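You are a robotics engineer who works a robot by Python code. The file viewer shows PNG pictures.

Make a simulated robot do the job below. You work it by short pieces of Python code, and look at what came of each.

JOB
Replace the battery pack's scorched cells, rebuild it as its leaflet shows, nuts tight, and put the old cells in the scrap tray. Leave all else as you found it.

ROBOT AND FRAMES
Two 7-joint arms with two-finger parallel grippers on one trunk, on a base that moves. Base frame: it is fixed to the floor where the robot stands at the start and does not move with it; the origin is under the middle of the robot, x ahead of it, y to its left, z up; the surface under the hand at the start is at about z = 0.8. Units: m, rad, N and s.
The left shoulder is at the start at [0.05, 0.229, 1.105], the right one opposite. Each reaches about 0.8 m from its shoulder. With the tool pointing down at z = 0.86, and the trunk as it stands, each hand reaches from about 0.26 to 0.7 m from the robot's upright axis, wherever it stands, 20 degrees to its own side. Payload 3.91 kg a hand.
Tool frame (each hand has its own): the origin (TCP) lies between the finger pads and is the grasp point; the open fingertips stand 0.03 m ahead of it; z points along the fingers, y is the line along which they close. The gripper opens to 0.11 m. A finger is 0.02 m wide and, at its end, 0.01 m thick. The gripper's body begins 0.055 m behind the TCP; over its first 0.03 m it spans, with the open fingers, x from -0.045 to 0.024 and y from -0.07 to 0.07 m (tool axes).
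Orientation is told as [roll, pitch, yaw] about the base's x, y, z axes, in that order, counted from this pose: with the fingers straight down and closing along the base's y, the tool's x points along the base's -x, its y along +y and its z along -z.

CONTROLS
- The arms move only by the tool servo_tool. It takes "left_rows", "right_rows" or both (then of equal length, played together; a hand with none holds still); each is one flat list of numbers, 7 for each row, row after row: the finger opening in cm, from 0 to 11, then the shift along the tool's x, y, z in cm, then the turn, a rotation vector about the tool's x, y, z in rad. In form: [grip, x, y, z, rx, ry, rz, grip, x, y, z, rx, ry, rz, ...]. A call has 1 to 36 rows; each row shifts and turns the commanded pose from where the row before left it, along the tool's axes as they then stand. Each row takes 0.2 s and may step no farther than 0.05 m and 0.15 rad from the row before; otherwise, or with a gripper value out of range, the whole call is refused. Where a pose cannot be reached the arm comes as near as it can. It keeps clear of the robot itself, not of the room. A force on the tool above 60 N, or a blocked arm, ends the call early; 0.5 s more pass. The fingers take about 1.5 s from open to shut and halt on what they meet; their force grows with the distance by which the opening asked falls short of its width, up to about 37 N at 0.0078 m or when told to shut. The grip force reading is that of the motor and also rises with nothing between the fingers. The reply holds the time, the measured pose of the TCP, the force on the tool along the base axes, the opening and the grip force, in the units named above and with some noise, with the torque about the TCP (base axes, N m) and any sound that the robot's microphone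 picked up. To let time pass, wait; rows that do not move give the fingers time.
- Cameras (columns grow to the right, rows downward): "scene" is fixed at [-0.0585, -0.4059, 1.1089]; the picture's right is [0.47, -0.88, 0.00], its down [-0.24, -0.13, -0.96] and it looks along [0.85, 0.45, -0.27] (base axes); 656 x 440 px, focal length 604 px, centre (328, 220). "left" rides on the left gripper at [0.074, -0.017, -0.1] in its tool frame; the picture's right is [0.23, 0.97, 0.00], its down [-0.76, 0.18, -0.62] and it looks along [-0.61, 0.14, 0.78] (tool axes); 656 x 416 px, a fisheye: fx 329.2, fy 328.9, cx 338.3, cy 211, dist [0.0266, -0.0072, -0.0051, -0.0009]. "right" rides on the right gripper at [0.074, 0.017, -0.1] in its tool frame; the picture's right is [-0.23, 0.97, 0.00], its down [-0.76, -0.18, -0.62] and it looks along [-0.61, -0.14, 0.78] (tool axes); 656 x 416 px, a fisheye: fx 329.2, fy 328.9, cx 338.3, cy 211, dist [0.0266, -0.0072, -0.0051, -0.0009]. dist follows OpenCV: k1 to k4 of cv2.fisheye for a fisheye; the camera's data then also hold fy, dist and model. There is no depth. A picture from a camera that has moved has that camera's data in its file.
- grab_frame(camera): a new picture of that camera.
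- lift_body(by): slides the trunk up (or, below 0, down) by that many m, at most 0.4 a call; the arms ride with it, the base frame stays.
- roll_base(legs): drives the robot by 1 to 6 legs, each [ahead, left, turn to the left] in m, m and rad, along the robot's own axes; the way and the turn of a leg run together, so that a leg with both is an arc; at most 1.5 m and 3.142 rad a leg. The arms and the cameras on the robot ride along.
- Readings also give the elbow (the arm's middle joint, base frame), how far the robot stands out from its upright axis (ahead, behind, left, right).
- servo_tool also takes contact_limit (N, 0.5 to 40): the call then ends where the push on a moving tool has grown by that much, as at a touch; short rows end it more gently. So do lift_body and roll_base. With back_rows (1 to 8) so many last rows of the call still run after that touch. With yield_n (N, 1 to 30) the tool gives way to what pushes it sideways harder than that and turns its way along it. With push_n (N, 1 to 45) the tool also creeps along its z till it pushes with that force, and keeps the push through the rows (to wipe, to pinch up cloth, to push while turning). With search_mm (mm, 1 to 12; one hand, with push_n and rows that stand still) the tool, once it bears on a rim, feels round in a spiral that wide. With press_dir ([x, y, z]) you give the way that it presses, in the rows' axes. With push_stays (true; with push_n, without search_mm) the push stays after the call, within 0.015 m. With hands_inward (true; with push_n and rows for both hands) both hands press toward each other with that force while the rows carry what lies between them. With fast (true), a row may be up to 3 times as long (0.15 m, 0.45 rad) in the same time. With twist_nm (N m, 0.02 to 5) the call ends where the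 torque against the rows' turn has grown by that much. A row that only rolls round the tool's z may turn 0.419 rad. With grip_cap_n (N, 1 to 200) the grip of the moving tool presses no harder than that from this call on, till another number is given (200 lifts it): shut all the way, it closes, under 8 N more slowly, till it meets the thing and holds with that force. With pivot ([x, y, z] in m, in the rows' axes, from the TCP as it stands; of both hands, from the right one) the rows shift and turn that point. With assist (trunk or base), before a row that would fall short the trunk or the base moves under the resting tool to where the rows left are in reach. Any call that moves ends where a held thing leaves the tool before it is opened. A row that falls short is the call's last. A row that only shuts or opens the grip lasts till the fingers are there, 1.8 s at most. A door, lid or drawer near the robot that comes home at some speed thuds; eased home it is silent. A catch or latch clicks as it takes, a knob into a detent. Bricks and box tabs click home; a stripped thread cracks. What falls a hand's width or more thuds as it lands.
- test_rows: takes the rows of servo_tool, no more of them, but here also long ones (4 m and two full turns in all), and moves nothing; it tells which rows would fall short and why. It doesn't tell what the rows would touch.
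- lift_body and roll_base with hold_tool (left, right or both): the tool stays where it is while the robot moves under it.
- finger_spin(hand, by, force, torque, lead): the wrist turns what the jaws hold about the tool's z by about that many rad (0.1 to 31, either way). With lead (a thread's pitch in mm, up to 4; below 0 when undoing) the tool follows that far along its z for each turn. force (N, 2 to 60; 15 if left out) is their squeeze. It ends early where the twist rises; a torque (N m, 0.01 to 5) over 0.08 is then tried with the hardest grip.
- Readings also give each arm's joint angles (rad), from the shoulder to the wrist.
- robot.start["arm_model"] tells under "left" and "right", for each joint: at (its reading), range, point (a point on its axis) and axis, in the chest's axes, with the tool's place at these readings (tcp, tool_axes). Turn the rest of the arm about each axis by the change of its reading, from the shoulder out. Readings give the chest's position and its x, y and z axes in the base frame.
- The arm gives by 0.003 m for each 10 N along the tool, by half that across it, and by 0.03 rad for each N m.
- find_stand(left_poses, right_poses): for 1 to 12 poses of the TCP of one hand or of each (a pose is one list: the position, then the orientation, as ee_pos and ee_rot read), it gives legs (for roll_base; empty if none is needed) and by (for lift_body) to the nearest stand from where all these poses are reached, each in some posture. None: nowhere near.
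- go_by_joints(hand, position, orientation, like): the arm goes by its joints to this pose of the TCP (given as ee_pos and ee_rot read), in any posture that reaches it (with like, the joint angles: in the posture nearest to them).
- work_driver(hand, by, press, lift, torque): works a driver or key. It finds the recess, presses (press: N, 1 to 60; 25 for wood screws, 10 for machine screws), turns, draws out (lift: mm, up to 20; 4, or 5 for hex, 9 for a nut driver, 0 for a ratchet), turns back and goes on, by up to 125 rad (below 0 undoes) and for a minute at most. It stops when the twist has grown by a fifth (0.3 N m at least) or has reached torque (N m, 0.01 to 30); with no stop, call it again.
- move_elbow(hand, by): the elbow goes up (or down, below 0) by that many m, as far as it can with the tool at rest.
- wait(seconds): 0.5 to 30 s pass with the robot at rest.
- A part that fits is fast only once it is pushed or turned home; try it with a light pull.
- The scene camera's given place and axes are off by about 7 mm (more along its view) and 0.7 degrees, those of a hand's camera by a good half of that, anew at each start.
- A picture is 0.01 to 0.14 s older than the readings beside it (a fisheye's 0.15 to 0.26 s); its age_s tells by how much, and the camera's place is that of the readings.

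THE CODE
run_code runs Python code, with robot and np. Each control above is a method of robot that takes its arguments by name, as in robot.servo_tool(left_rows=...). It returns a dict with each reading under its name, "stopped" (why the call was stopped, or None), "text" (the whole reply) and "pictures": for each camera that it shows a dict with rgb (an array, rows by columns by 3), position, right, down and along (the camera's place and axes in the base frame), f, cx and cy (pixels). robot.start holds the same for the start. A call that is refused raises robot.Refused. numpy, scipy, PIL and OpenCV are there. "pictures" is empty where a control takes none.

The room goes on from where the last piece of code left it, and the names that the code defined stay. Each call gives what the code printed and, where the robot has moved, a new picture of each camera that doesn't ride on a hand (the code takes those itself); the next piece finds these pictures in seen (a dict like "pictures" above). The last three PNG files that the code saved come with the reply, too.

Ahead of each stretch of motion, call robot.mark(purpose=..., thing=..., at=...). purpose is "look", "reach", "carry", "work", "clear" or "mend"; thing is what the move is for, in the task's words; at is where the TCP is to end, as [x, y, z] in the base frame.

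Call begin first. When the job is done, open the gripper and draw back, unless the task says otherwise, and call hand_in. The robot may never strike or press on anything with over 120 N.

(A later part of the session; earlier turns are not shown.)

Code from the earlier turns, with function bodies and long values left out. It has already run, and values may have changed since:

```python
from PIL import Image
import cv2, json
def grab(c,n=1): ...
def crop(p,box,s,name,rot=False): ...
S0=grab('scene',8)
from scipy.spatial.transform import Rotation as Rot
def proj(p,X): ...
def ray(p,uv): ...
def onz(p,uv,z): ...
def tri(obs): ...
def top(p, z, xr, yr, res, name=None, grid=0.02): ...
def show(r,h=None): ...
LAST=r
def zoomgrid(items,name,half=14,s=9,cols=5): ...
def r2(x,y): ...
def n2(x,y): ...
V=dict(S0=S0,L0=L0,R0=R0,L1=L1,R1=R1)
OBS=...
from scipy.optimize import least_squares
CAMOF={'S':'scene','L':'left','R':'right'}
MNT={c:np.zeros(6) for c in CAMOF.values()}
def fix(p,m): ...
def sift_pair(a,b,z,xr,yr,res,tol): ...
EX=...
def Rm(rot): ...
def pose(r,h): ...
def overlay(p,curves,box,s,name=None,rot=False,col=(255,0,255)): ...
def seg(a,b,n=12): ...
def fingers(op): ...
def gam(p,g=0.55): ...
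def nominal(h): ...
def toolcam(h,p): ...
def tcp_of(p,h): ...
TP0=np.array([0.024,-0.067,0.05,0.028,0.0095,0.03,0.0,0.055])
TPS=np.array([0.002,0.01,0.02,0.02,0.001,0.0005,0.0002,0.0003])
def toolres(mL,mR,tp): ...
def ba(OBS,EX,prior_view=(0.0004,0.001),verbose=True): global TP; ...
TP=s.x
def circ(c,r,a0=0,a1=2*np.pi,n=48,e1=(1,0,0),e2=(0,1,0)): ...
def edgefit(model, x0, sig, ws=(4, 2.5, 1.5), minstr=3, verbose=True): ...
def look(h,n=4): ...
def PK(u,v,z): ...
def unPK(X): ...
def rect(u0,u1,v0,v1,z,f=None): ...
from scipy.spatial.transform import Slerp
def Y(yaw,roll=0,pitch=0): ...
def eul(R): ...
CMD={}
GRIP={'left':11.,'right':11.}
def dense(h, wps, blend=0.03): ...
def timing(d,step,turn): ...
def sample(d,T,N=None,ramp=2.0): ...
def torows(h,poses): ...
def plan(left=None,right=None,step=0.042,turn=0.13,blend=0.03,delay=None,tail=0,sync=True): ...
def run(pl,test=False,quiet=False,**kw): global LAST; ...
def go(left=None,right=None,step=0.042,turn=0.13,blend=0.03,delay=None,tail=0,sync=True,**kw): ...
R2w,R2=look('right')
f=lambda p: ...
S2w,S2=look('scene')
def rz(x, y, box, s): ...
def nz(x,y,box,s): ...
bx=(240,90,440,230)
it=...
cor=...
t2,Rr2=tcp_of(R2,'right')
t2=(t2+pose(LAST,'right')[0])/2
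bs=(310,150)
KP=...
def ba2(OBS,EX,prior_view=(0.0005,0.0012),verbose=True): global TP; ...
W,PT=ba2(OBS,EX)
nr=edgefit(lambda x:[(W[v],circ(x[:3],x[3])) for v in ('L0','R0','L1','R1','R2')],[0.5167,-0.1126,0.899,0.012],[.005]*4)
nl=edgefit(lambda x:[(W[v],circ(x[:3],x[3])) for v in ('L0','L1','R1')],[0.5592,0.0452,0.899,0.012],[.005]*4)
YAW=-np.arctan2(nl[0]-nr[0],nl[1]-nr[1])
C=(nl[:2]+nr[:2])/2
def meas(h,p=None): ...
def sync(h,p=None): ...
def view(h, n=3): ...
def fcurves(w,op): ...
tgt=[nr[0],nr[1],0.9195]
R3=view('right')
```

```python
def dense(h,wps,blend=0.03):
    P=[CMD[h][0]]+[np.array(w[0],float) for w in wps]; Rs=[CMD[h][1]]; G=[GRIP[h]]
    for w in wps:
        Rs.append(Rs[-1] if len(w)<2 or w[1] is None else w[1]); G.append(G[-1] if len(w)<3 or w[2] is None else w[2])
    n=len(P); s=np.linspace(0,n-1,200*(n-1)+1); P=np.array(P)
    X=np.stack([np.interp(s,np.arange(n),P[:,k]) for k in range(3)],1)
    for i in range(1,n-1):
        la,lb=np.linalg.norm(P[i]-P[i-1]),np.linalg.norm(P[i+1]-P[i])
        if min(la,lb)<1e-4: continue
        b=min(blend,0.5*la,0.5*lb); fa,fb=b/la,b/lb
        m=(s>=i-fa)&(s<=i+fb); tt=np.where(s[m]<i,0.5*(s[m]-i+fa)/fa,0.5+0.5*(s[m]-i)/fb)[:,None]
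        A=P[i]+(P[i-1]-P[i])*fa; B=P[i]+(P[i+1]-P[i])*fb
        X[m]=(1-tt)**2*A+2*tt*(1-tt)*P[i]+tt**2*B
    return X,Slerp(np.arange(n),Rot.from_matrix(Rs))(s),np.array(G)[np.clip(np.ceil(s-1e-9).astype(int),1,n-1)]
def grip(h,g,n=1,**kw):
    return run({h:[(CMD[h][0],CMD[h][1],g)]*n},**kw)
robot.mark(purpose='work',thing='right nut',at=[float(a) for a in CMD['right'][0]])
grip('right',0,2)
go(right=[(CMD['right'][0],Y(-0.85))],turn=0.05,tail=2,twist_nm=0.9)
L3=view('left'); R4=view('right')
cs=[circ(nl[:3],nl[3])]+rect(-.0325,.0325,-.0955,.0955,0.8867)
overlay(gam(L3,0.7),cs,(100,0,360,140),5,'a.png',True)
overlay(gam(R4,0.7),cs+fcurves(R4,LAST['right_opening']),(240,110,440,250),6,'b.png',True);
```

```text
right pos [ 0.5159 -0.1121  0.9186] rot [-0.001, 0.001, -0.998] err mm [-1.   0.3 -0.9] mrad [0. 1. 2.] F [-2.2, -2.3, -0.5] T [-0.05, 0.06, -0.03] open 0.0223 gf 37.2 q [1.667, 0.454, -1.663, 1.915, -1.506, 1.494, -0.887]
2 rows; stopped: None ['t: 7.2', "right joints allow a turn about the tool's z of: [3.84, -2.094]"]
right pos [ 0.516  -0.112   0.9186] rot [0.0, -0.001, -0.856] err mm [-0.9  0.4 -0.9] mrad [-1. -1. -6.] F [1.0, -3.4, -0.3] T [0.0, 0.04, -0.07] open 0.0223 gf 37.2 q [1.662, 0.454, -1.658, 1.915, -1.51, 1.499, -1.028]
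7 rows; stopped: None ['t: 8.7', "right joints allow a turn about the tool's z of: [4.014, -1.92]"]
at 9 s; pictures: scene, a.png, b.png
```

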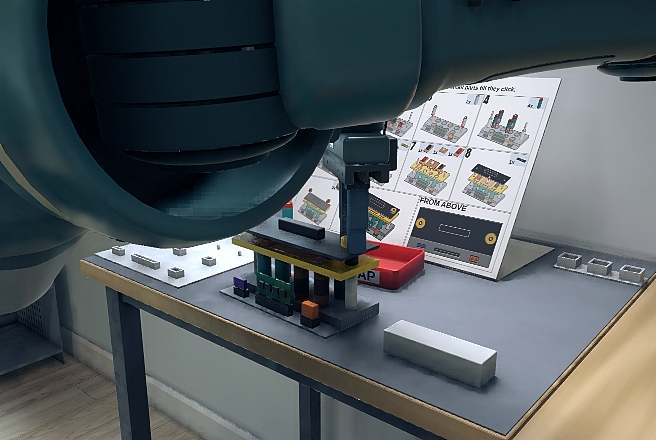

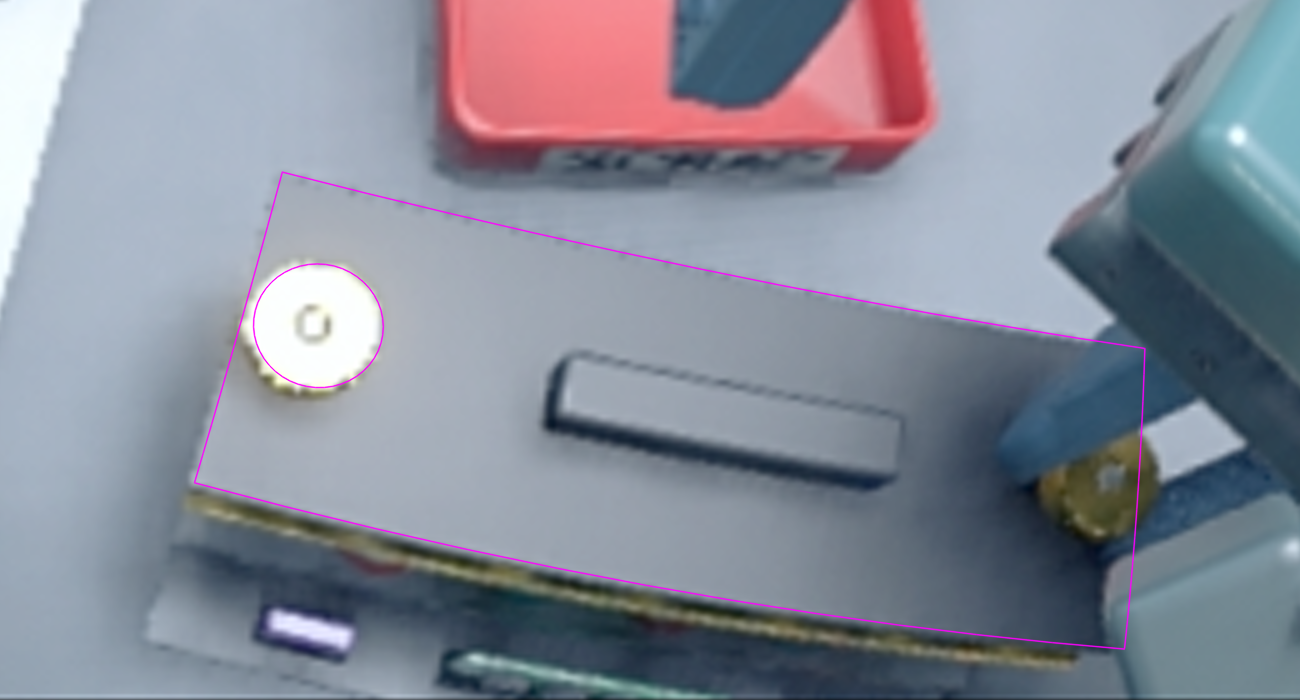

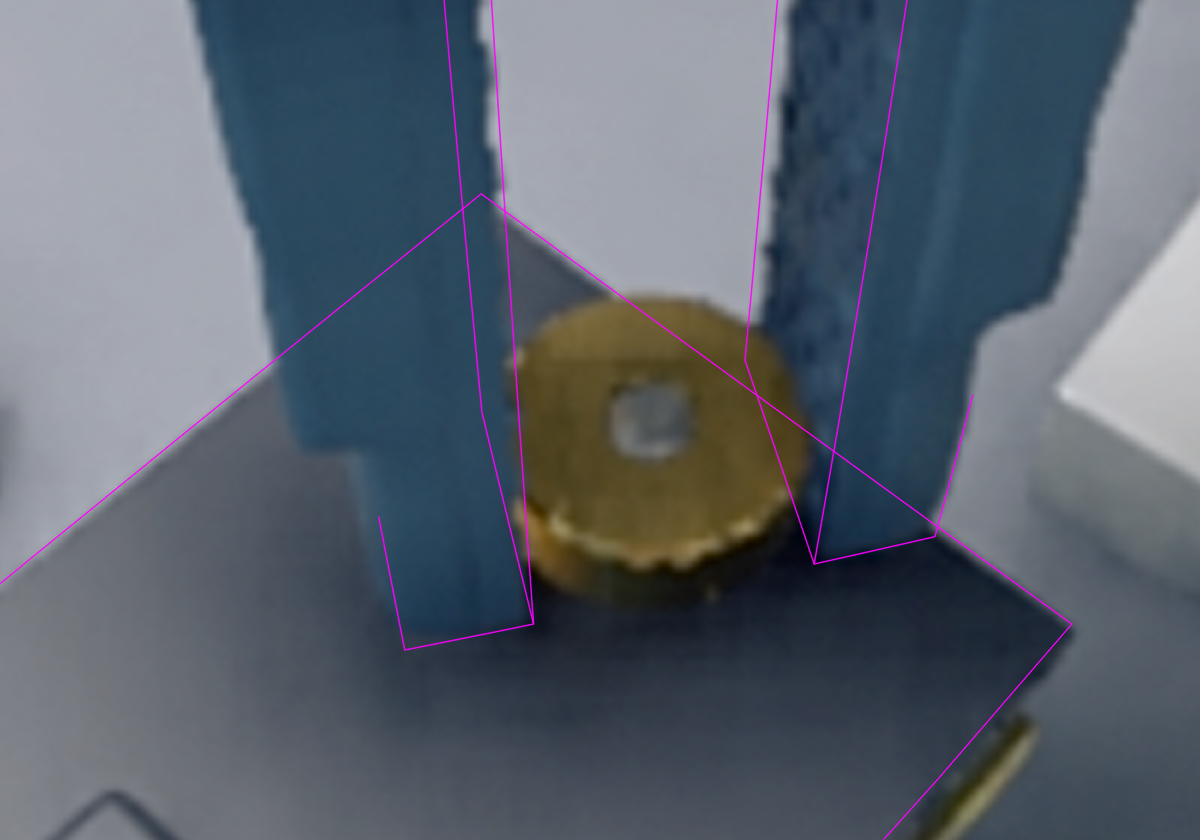

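```python
def spin(h,**kw):
    global LAST
    r=robot.finger_spin(hand=h,**kw); LAST=r
    print('\n'.join(l for l in r['text'].split('\n') if not l.startswith((('right_' if h=='left' else 'left_'),'trunk travel','robot x','stands out','chest '))))
    CMD[h]=meas(h); GRIP[h]=r[h+'_opening']*100
    return r
S3=fix(grab('scene',4),MNT['scene'])
r=spin('right',by=-6.3,lead=-1.0,force=20)
print([k for k in r if k not in robot.start])
R5=view('right'); L4=view('left'); S4=fix(grab('scene',4),MNT['scene'])
x=edgefit(lambda x:[(R5,circ([nr[0]-.0005,nr[1],x[0]],0.012))],[0.9],[.005],ws=(5,3,1.5))
cs=[circ(nr[:3],nr[3])]
a=overlay(gam(S3,0.7),cs,(320,215,385,270),10);b=overlay(gam(S4,0.7),cs,(320,215,385,270),10); Image.fromarray(np.hstack([a,b])).save('a.png')
overlay(gam(R5,0.7),cs+fcurves(R5,LAST['right_opening']),(240,110,440,250),6,'b.png',True);
```

```text
t: 38.1
right_ee_pos: [0.5159, -0.111, 0.9198]
right_ee_rot: [0.005, 0.007, -0.829]
right_ft_force: [0.3, 0.0, -0.2]
right_mean force: [-0.07, -0.18, 0.06]
right_ft_torque: [0.0, 0.0, 0.0]
right_opening: 0.0356
right_grip_force: 0.0
right_joint angles: [1.529, 0.456, -1.506, 1.916, -1.587, 1.62, -1.051]
right_elbow: [0.4073, -0.3955, 1.0918]
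fingers rolled: -6.301
strokes: 4
['left_mean force', 'right_mean force', 'fingers rolled', 'strokes']
fit [0.8998] med px [0.5]
at 38 s; pictures: scene, a.png, b.png
```

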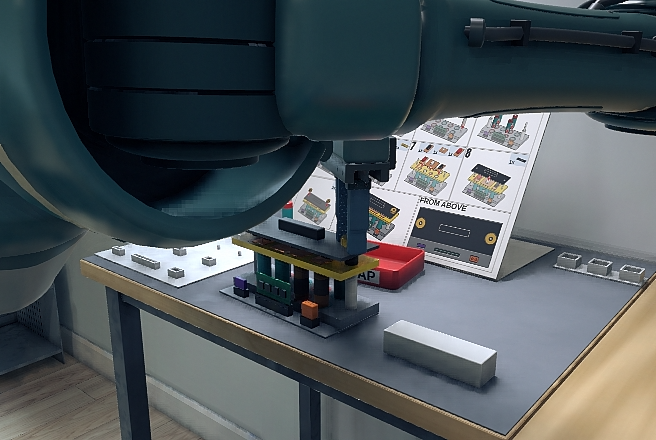

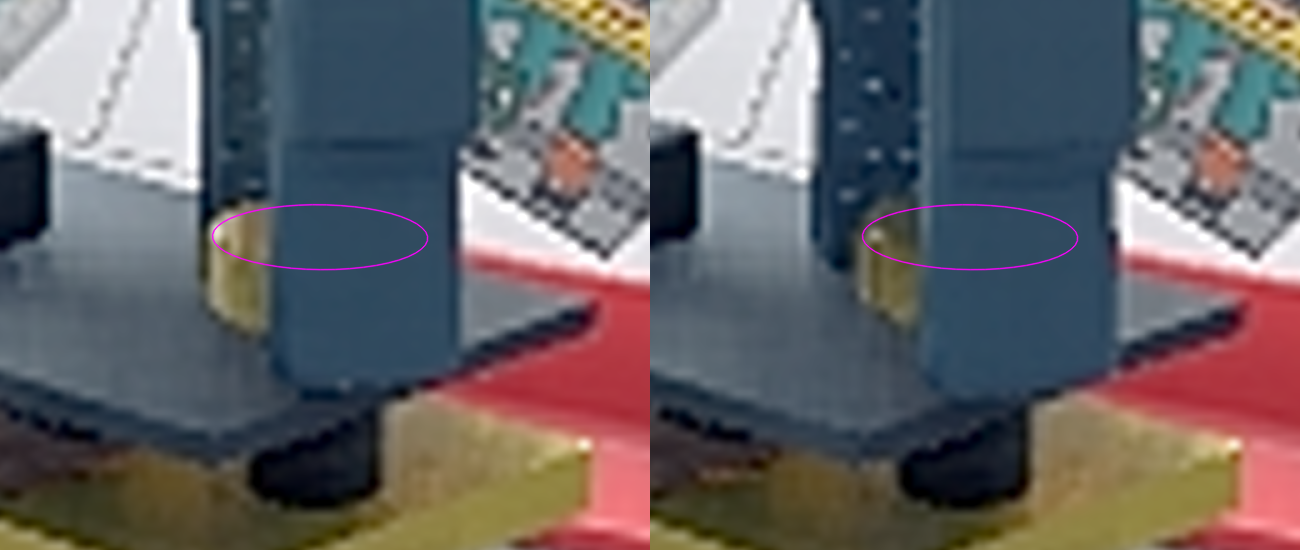

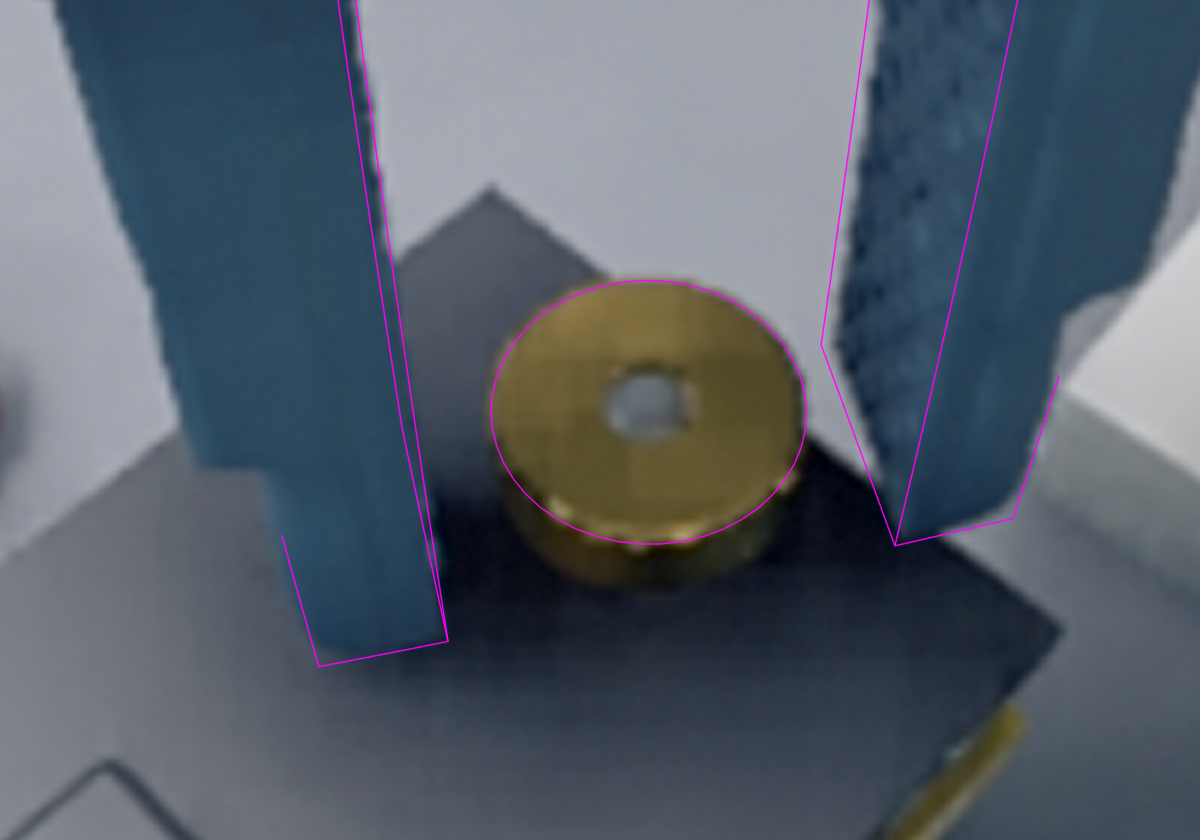

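```python
r=spin('right',by=-25,lead=-0.8,force=20)
print(r['stopped'])
R5=view('right'); S4=fix(grab('scene',4),MNT['scene'])
x=edgefit(lambda x:[(R5,circ([nr[0]-.0005,nr[1],x[0]],0.012))],[R5['tcp'][0][2]-0.02],[.005],ws=(5,3,1.5))
overlay(gam(S4,0.7),cs,(320,205,385,270),10,'a.png')
overlay(gam(R5,0.7),cs+fcurves(R5,LAST['right_opening']),(240,110,440,250),6,'b.png',True);
```

```text
t: 105.0
right_ee_pos: [0.5157, -0.1129, 0.9241]
right_ee_rot: [0.006, 0.008, 0.737]
right_ft_force: [-0.2, -0.1, 0.1]
right_mean force: [0.2, 0.09, -0.14]
right_ft_torque: [0.0, 0.01, 0.04]
right_opening: 0.0356
right_grip_force: 0.1
right_joint angles: [1.457, 0.445, -1.417, 1.915, -1.623, 1.707, -2.618]
right_elbow: [0.408, -0.3915, 1.0731]
fingers rolled: -17.279
strokes: 7
None
fit [0.903] med px [0.32]
at 105 s; pictures: scene, a.png, b.png
```

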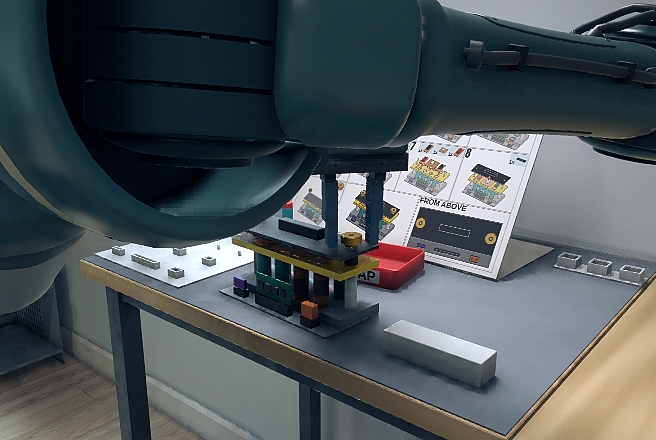

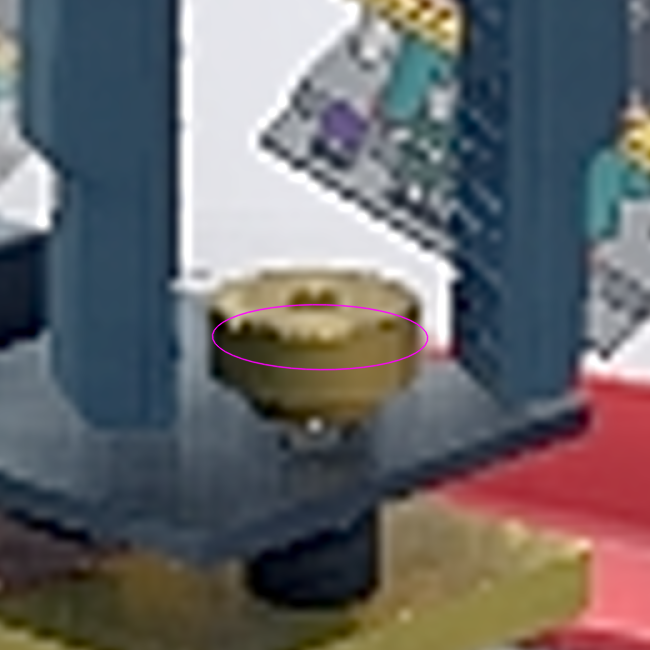

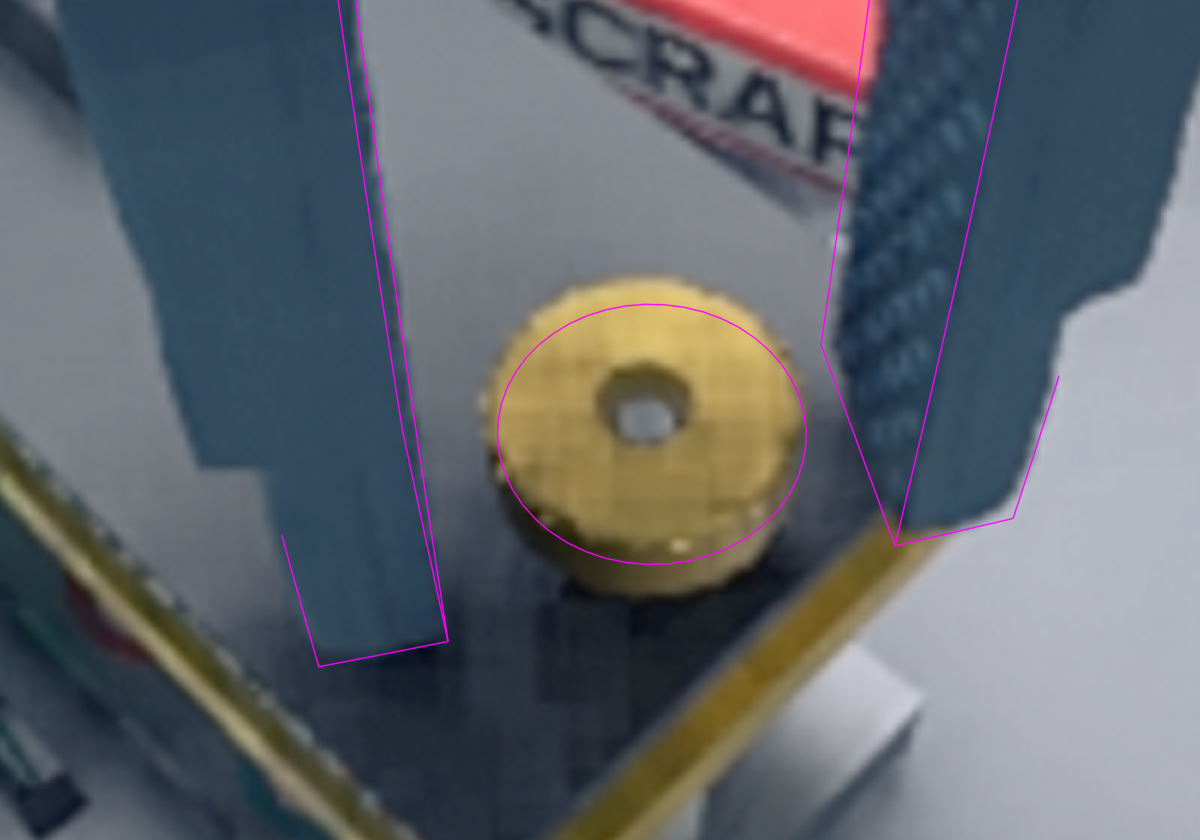

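```python
print(r['text'][-400:])
r=spin('right',by=-25,lead=-1.0,force=20)
print(r['stopped'])
R5=view('right'); S4=fix(grab('scene',4),MNT['scene'])
x=edgefit(lambda x:[(R5,circ([nr[0]-.0005,nr[1],x[0]],0.012))],[R5['tcp'][0][2]-0.02],[.005],ws=(5,3,1.5))
overlay(gam(S4,0.7),cs,(320,205,385,270),10,'a.png')
overlay(gam(R5,0.7),cs+fcurves(R5,LAST['right_opening']),(240,110,440,250),6,'b.png',True);
```

```text
0.1
right_joint angles: [1.457, 0.445, -1.417, 1.915, -1.623, 1.707, -2.618]
right_elbow: [0.408, -0.3915, 1.0731]
trunk travel left (down, up): [-0.325, 0.178]
robot x, y, heading: [0.1441, 0.0156, -0.199]
stands out: [0.449, 0.295, 0.478, 0.403]
chest position: [0.1437, 0.0159, 1.1048]
chest axes: [[0.9805, -0.1967, 0.0], [0.1967, 0.9805, 0.0], [0.0, 0.0, 1.0]]
fingers rolled: -17.279
strokes: 7
t: 132.1
right_ee_pos: [0.5146, -0.1121, 0.926]
right_ee_rot: [0.004, 0.007, 0.74]
right_ft_force: [-0.4, 0.1, -0.2]
right_ft_torque: [-0.01, 0.01, -0.02]
right_opening: 0.0226
right_grip_force: 16.5
right_joint angles: [1.459, 0.442, -1.405, 1.913, -1.62, 1.721, -2.621]
right_elbow: [0.4101, -0.3885, 1.0776]
fingers rolled: -6.283
strokes: 3
stopped: it has come off its thread and is still held
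it has come off its thread and is still held
fit [0.9063] med px [0.5]
at 132 s; pictures: scene, a.png, b.png
```

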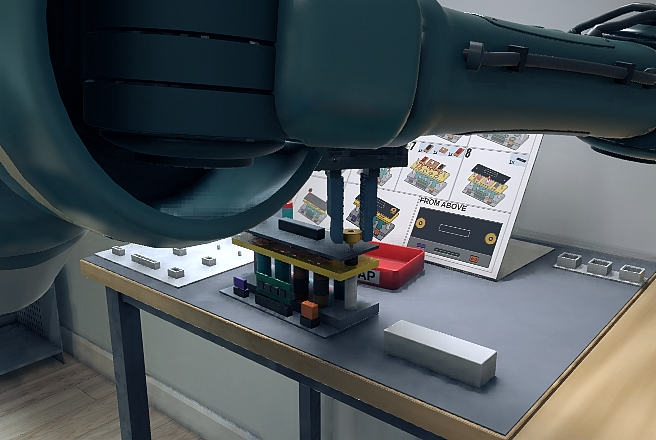

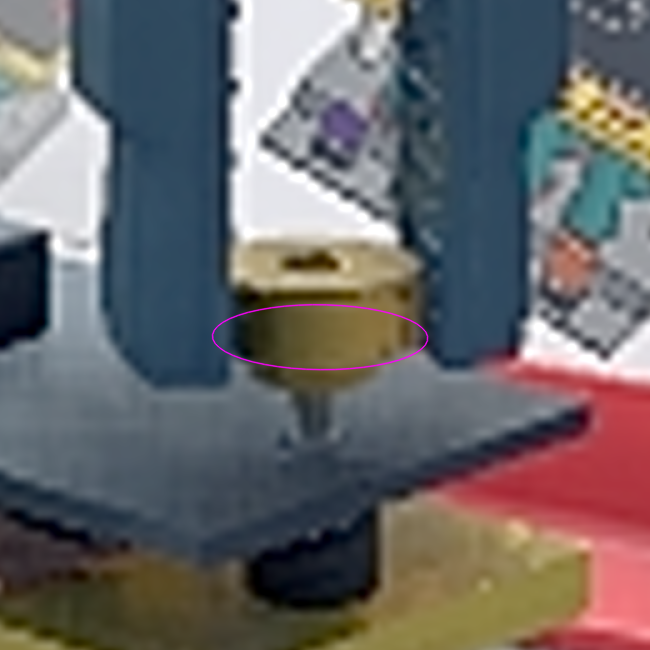

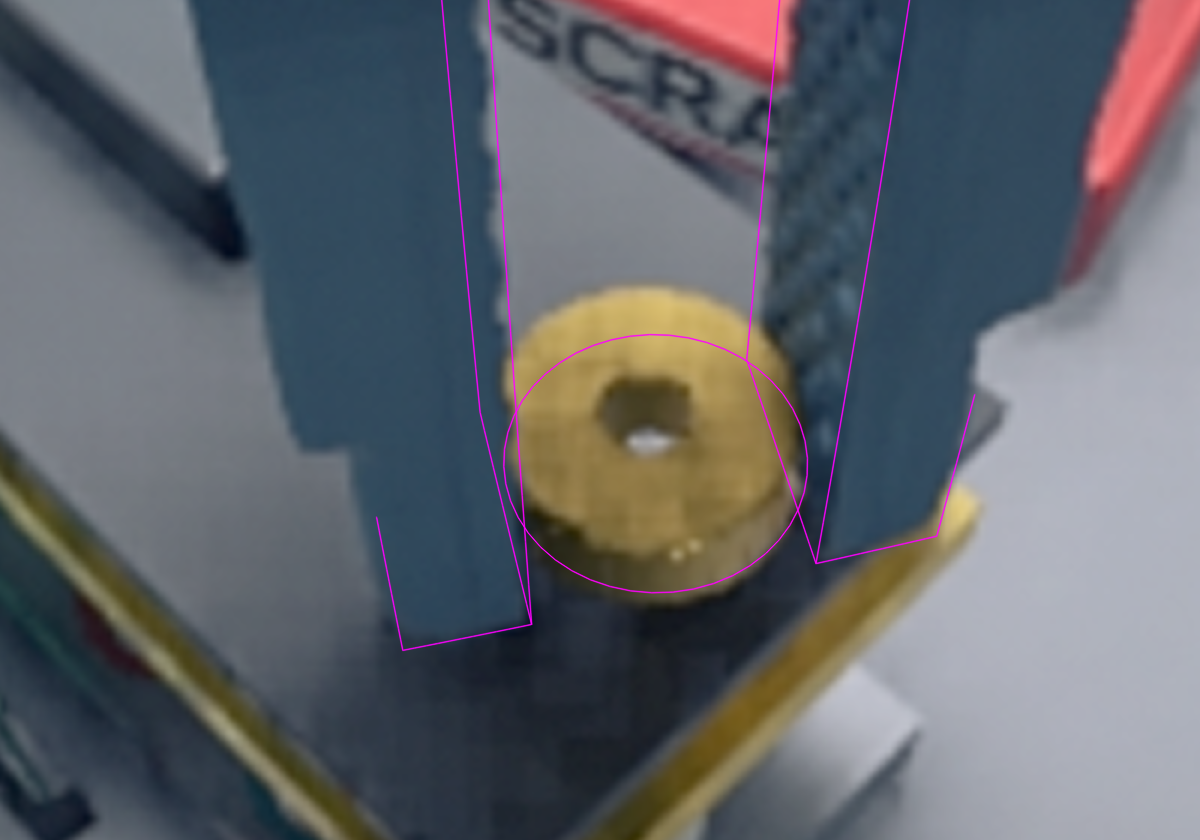

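```python
GRIP['right']=0
def TB(a,b,z): return np.array([0.383+a*0.98+b*0.1987,-0.32-a*0.1987+b*0.98,z])
NUTR_OFF=CMD['right']
p0=CMD['right'][0]; NRP=TB(0.14,0.125,0.8314); print(p0,NRP)
sync('left')
tl=[nl[0],nl[1],0.945]
pl=plan(right=[(p0+[0,0,0.035],None,0),(np.r_[NRP[:2],0.955],Y(-0.1),0),(NRP+[0,0,0.008],Y(-0.26),0)],
        left=[([nl[0],nl[1]+0.01,1.0],Y(0.35),4.0),(tl,Y(0.5),4.0)],delay={'left':3},blend=0.025,tail=1)
run(pl,test=True)
robot.mark(purpose='carry',thing='right nut',at=[float(a) for a in NRP])
run(pl)
sync('right'); 
go(right=[(NRP-[0,0,0.002],Y(-0.26),0)],step=0.003,contact_limit=3)
L5=view('left'); R6=view('right')
xl=edgefit(lambda x:[(L5,circ([x[0],x[1],nl[2]],x[2]))],[nl[0],nl[1],0.012],[.005]*3,ws=(5,3,1.5))
overlay(gam(L5,0.7),[circ(nl[:3],nl[3])]+fcurves(L5,0.04),(0,0,656,416),2,'a.png',True)
overlay(gam(R6,0.7),fcurves(R6,0.0225),(0,0,656,416),2,'b.png',True);
```

```text
[ 0.51551273 -0.11220177  0.92707745] [ 0.5450375 -0.225318   0.8314   ]
sync left [0.555  0.0858 1.0962] [-0.0008  0.     -0.1967] d mm [0.4 0.1 0.1]
every row is in reach
left pos [0.558  0.0456 0.9445] rot [0.002, 0.0, 0.498] err mm [-1.2  0.5 -0.5] mrad [ 2.  1. -2.] F [0.4, 0.0, -0.1] T [0.01, 0.0, 0.0] open 0.0406 gf 0.1 q [1.724, 0.635, -1.66, 1.969, -1.454, 1.525, -1.121]
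right pos [ 0.5437 -0.2253  0.841 ] rot [-0.003, 0.0, -0.259] err mm [-1.3  0.   1.6] mrad [-3.  1.  1.] F [0.0, 0.0, -0.7] T [-0.01, -0.01, 0.0] open 0.0223 gf 36.2 q [1.34, 0.716, -1.522, 1.831, -1.766, 1.518, -1.963]
13 rows; stopped: None ['t: 135.2', "left joints allow a turn about the tool's z of: [1.745, -4.189]", "right joints allow a turn about the tool's z of: [5.061, -1.047]"]
sync right [ 0.5444 -0.2263  0.8414] [-3.300e-03 -2.000e-04 -2.593e-01] d mm [-0.6 -1.   2. ]
right pos [ 0.5467 -0.2246  0.8321] rot [-0.003, 0.0, -0.259] err mm [1.7 0.7 2.7] mrad [-3.  1.  1.] F [-0.3, 0.3, 1.1] T [0.02, -0.01, -0.04] open 0.0223 gf 35.8 q [1.325, 0.705, -1.531, 1.813, -1.782, 1.503, -1.969]
6 rows; stopped: stopped in row 6 (right hand): the force on the tool changed by as much as was asked; the commanded pose now lies on the row's line, as far along as the tool got ['t: 136.9', "right joints allow a turn about the tool's z of: [5.236, -1.047]", "stopped in row 6 (right hand): the force on the tool changed by as much as was asked; the commanded pose now lies on the row's line, as far along as the tool got"]
fit [0.5586 0.0466 0.012 ] med px [0.27]
at 137 s; pictures: scene, a.png, b.png
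```

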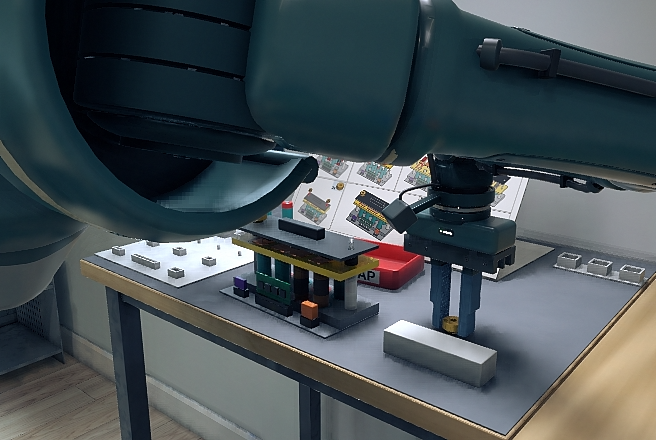

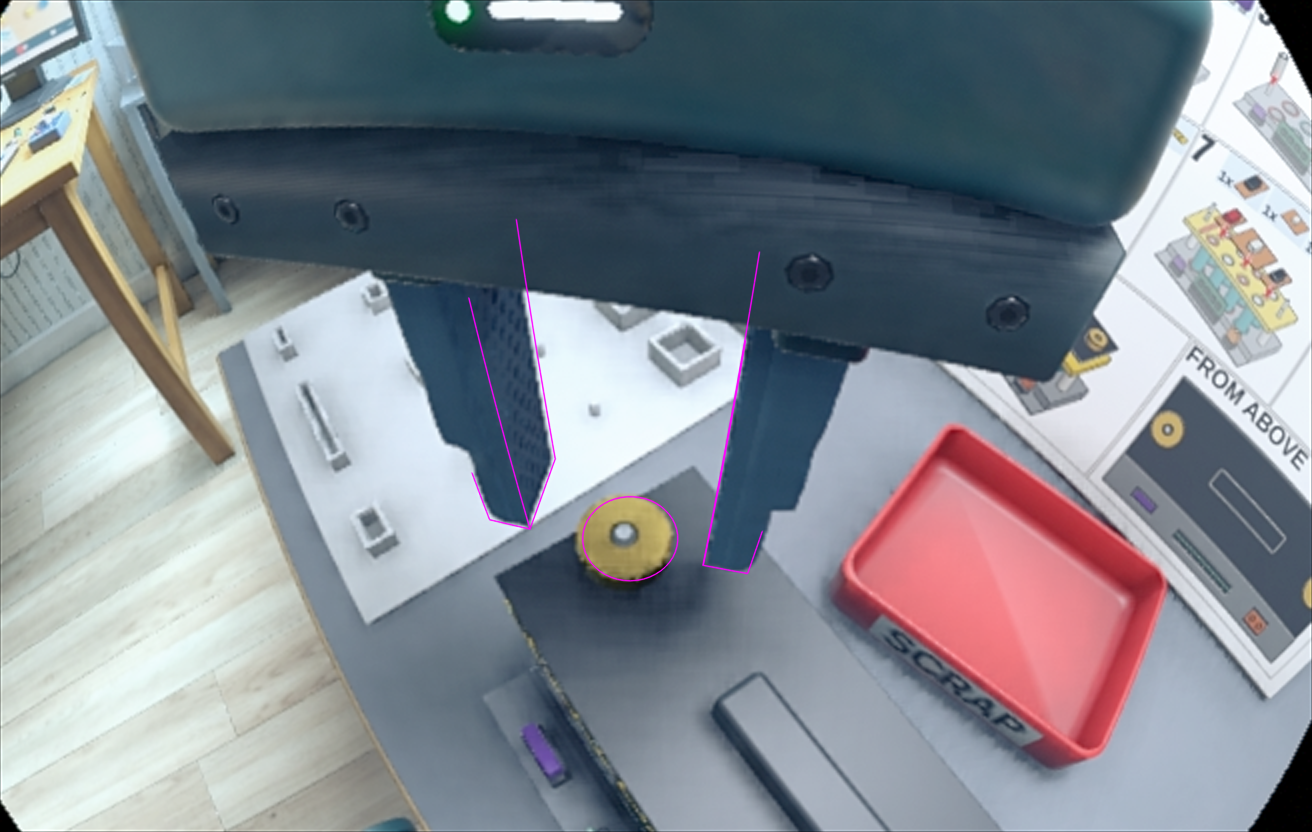

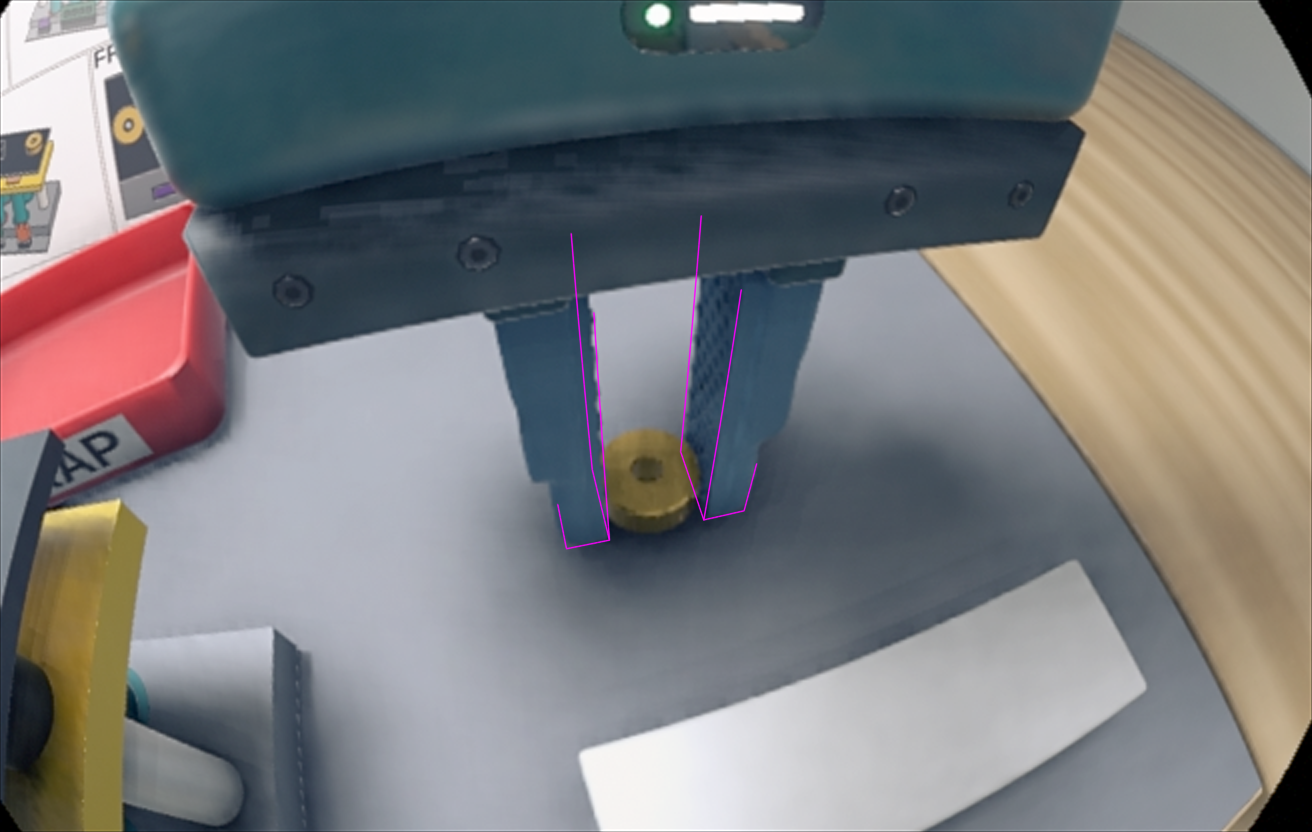

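```python
sync('right'); NUTR_PARK=CMD['right']; sync('left')
nl[:2]=[0.5587,0.0463]
robot.mark(purpose='clear',thing='right nut',at=[float(a) for a in CMD['right'][0]+[0,0,0.0]])
grip('right',3.8,1)
tl=np.array([nl[0],nl[1],0.9192])
robot.mark(purpose='reach',thing='left nut',at=[float(a) for a in tl])
go(left=[(tl,Y(0.5),4.06)],right=[(CMD['right'][0]+[0,0,0.05],None,3.8)],step=0.015,tail=1)
L6=view('left'); R7=view('right')
xl=edgefit(lambda x:[(L6,circ([x[0],x[1],nl[2]],x[2]))],[nl[0],nl[1],0.012],[.005]*3,ws=(5,3,1.5)); print(L6['tcp'][0])
xr=edgefit(lambda x:[(R7,circ([x[0],x[1],0.812],x[2]))],[NUTR_PARK[0][0],NUTR_PARK[0][1],0.012],[.005]*3,ws=(5,3,1.5))
overlay(gam(L6,0.7),[circ(nl[:3],nl[3])]+fcurves(L6,0.04),(240,110,440,250),6,'a.png',True);
```

```text
sync right [ 0.5465 -0.2254  0.8325] [-0.0026 -0.0005 -0.26  ] d mm [-0.2 -0.8  0.4]
sync left [0.5579 0.0452 0.9446] [1.300e-03 3.000e-04 4.973e-01] d mm [-1.3  0.1 -0.4]
right pos [ 0.5468 -0.2246  0.832 ] rot [-0.003, 0.0, -0.259] err mm [ 0.3  0.8 -0.5] mrad [-0.  1.  1.] F [-0.1, -0.6, -0.7] T [0.03, 0.02, 0.03] open 0.0385 gf 0.0 q [1.325, 0.705, -1.531, 1.813, -1.782, 1.503, -1.969]
1 rows; stopped: None ['t: 137.4', "right joints allow a turn about the tool's z of: [5.236, -1.047]"]
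left pos [0.5595 0.0469 0.9196] rot [0.003, 0.001, 0.499] err mm [0.8 0.6 0.4] mrad [ 2.  2. -1.] F [-0.2, -0.2, 0.1] T [-0.02, 0.01, -0.01] open 0.0406 gf 0.1 q [1.679, 0.639, -1.689, 1.972, -1.51, 1.489, -1.121]
right pos [ 0.5472 -0.2242  0.8836] rot [-0.002, 0.0, -0.258] err mm [0.7 1.2 1.1] mrad [1. 0. 2.] F [-0.5, -0.8, 0.3] T [-0.02, 0.02, -0.01] open 0.0385 gf 0.1 q [1.407, 0.712, -1.473, 1.845, -1.695, 1.597, -1.955]
7 rows; stopped: None ['t: 138.9', "left joints allow a turn about the tool's z of: [1.745, -4.363]", "right joints allow a turn about the tool's z of: [5.061, -1.047]"]
fit [0.559  0.0472 0.0118] med px [0.37]
[0.5594846  0.04705169 0.92031522]
fit [ 0.5487 -0.2251  0.0119] med px [0.27]
at 139 s; pictures: scene, a.png
```

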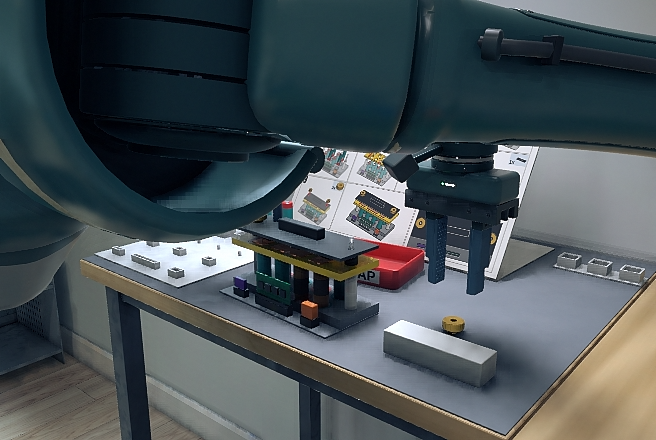

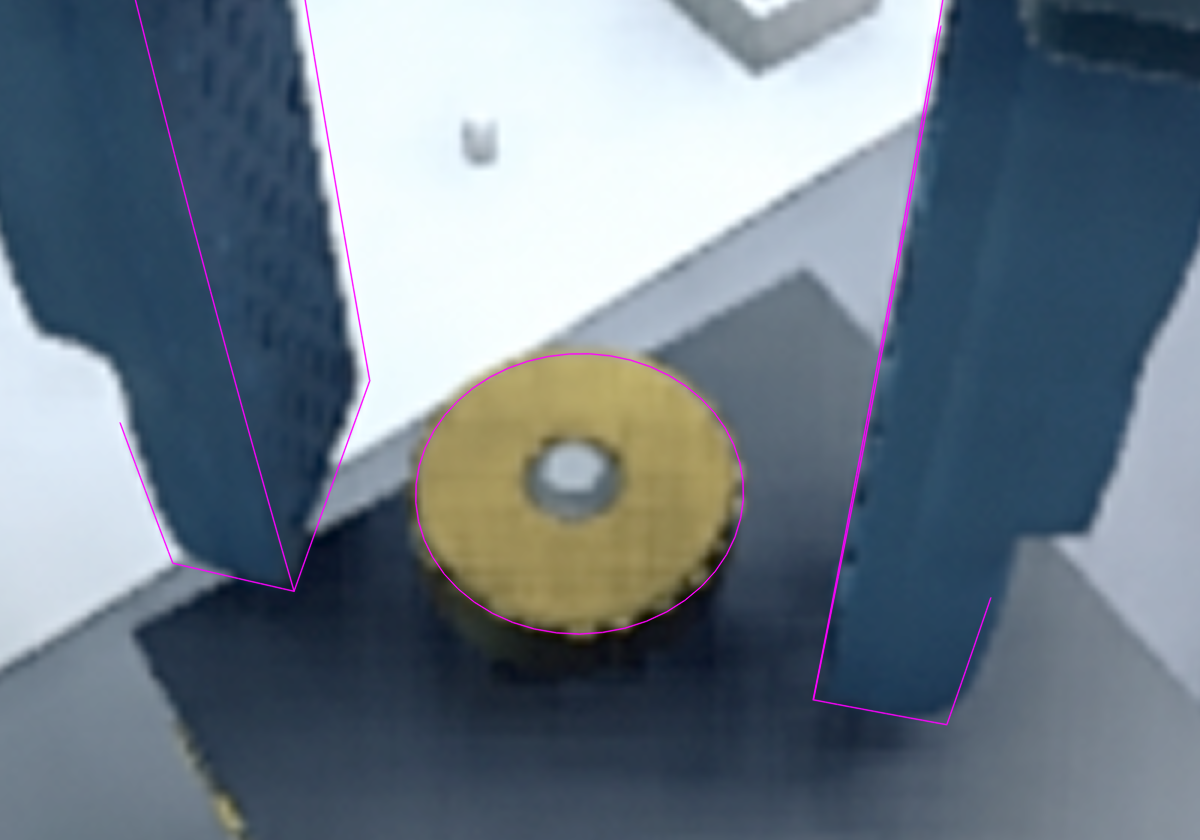

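```python
robot.mark(purpose='work',thing='left nut',at=[float(a) for a in CMD['left'][0]+[0,0,0.006]])
tot=0
for i in range(2):
    r=spin('left',by=-31,lead=-1.0,force=20); tot+=r['fingers rolled']
    if r['stopped']: break
print(tot,r['stopped'])
if r['left_grip_force']>5: GRIP['left']=0
L7=view('left'); S4=fix(grab('scene',4),MNT['scene'])
x=edgefit(lambda x:[(L7,circ([0.559,0.047,x[0]],0.012))],[L7['tcp'][0][2]-0.02],[.005],ws=(5,3,1.5)); print(L7['tcp'][0])
overlay(gam(L7,0.7),[circ(nl[:3],nl[3])]+fcurves(L7,LAST['left_opening']),(0,0,656,416),2,'b.png',True);
```

```text
t: 209.2
left_ee_pos: [0.5577, 0.0481, 0.9223]
left_ee_rot: [0.006, 0.003, -1.778]
left_ft_force: [0.8, 0.1, 0.0]
left_mean force: [-0.06, -0.05, -0.11]
left_ft_torque: [0.02, 0.02, 0.01]
left_opening: 0.0356
left_grip_force: 0.1
left_joint angles: [1.295, 0.604, -1.232, 1.983, -1.719, 1.824, 2.882]
left_elbow: [0.5214, 0.3381, 1.0415]
fingers rolled: -19.722
strokes: 7
t: 236.9
left_ee_pos: [0.5576, 0.0466, 0.9275]
left_ee_rot: [0.008, 0.006, -1.946]
left_ft_force: [-0.3, 0.3, -1.4]
left_ft_torque: [-0.03, 0.01, 0.0]
left_opening: 0.0225
left_grip_force: 18.5
left_joint angles: [1.354, 0.614, -1.292, 1.983, -1.684, 1.784, 2.723]
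left_elbow: [0.5224, 0.3371, 1.059]
fingers rolled: -6.109
strokes: 3
stopped: it has come off its thread and is still held
-25.831000000000003 it has come off its thread and is still held
fit [0.9104] med px [0.68]
[0.55783714 0.04599068 0.92875133]
at 237 s; pictures: scene, b.png
```

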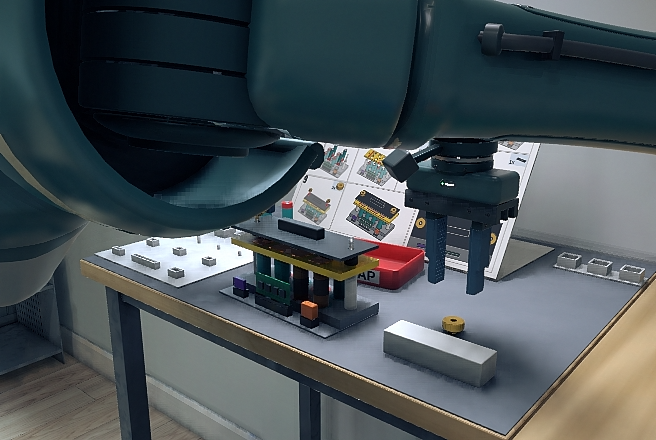

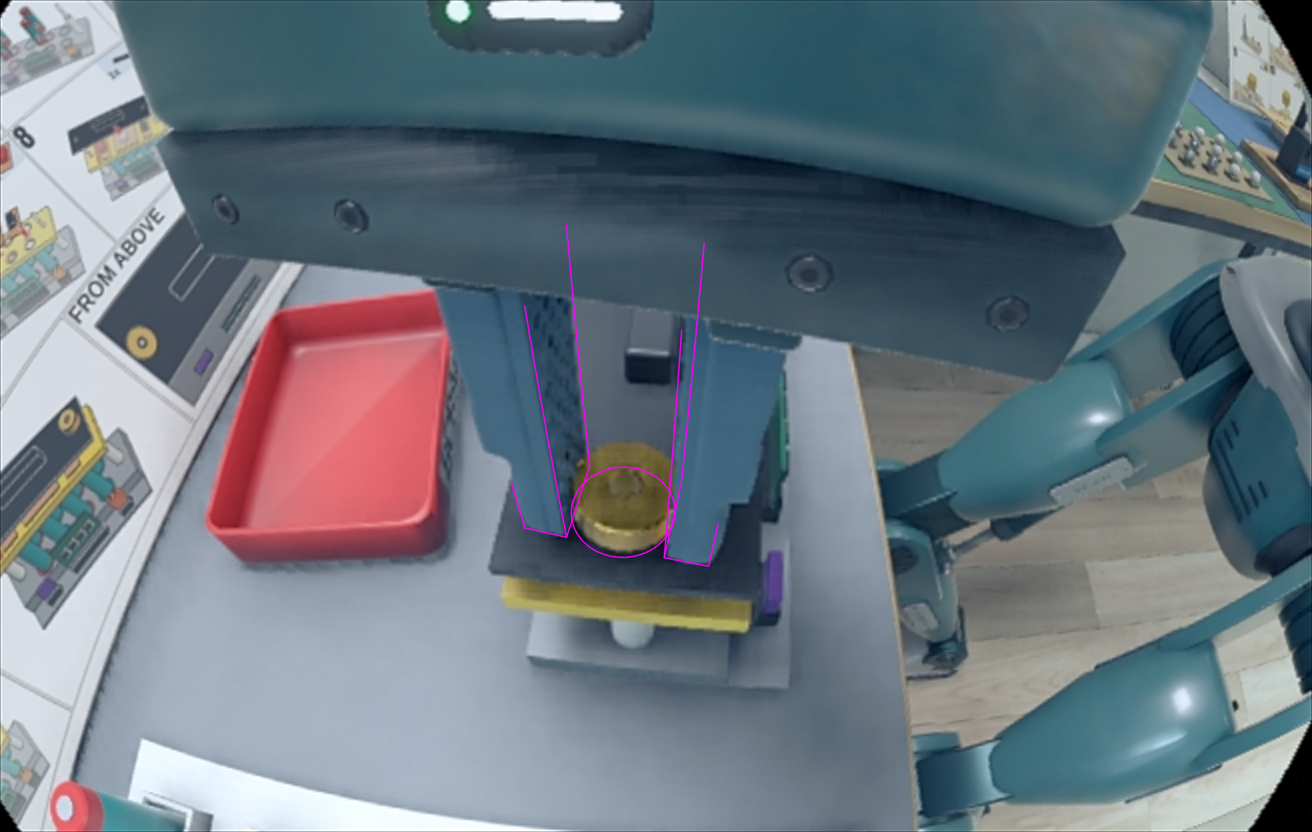

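```python
for k,w in dict(L5=L5,L6=L6,L7=L7,R3=R3,R5=R5,R6=R6,R7=R7).items(): V[k]=w['raw']
W={k:fix(V[k],MNT[CAMOF[k[0]]]) for k in V}
LO=PT['leafBL']; LX=PT['leafBR']-LO; LX/=np.linalg.norm(LX); LY=(PT['lnL']+PT['lnR'])/2-LO; LY-=LX*(LY@LX); LY/=np.linalg.norm(LY); print(LX,LY)
LRES=0.0006
def leafpt(c,r): return LO+np.asarray(c)[...,None]*LRES*LX+(0.32-np.asarray(r)[...,None]*LRES)*LY
def leaf(p,res=LRES):
    rr,cc=np.mgrid[0:0.32/LRES:res/LRES,0:0.42/LRES:res/LRES]; X=leafpt(cc,rr); uv=proj(p,X).astype(np.float32)
    return cv2.remap(p['rgb'],uv[...,0],uv[...,1],cv2.INTER_CUBIC)
LF={k:leaf(W[k]) for k in W}
Image.fromarray(np.vstack([np.hstack([LF['S0'],LF['R1']]),np.hstack([LF['L6'],LF['R6']])])).save('a.png')
def track(ref,others,mask=None,n=70,half=14,srch=10,thr=0.9):
    g0=cv2.GaussianBlur(ref,(0,0),1.2); pts=cv2.goodFeaturesToTrack(cv2.cvtColor(g0,cv2.COLOR_RGB2GRAY),n,0.02,22,blockSize=9,mask=mask)
    out=[]
    G={k:cv2.GaussianBlur(im,(0,0),1.2) for k,im in others.items()}
    for c,r in pts[:,0].astype(int):
        if min(c,r)<half+srch or c>=ref.shape[1]-half-srch-1 or r>=ref.shape[0]-half-srch-1: continue
        t=g0[r-half:r+half+1,c-half:c+half+1]; o={}
        for k,g in G.items():
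            m=cv2.matchTemplate(g[r-half-srch:r+half+srch+1,c-half-srch:c+half+srch+1],t,cv2.TM_CCOEFF_NORMED)
            j,i=np.unravel_index(m.argmax(),m.shape)
            if m[j,i]>thr and 0<i<2*srch and 0<j<2*srch:
                di=0.5*(m[j,i-1]-m[j,i+1])/(m[j,i-1]-2*m[j,i]+m[j,i+1]); dj=0.5*(m[j-1,i]-m[j+1,i])/(m[j-1,i]-2*m[j,i]+m[j+1,i])
                o[k]=(c+i-srch+di,r+j-srch+dj)
        out.append(((c,r),o))
    return out
EX2=[]
for (c,r),o in track(LF['S0'],{k:v for k,v in LF.items() if k[0]!='S'},n=150):
    if len(o)>=2:
        o['S0']=(c,r); EX2.append({k:proj(W[k],leafpt(*q)) for k,q in o.items()})
from collections import Counter
print(len(EX2),Counter(k for o in EX2 for k in o))
```

```text
[-0.24712024 -0.96897259  0.0048683 ] [ 0.49176265 -0.12108364  0.86226924]
48 Counter({'S0': 48, 'L7': 31, 'R2': 28, 'L5': 24, 'L6': 21, 'R3': 20, 'L1': 17, 'R7': 16, 'R6': 10, 'R1': 8, 'R5': 3, 'L0': 3})
at 237 s; pictures: a.png
```

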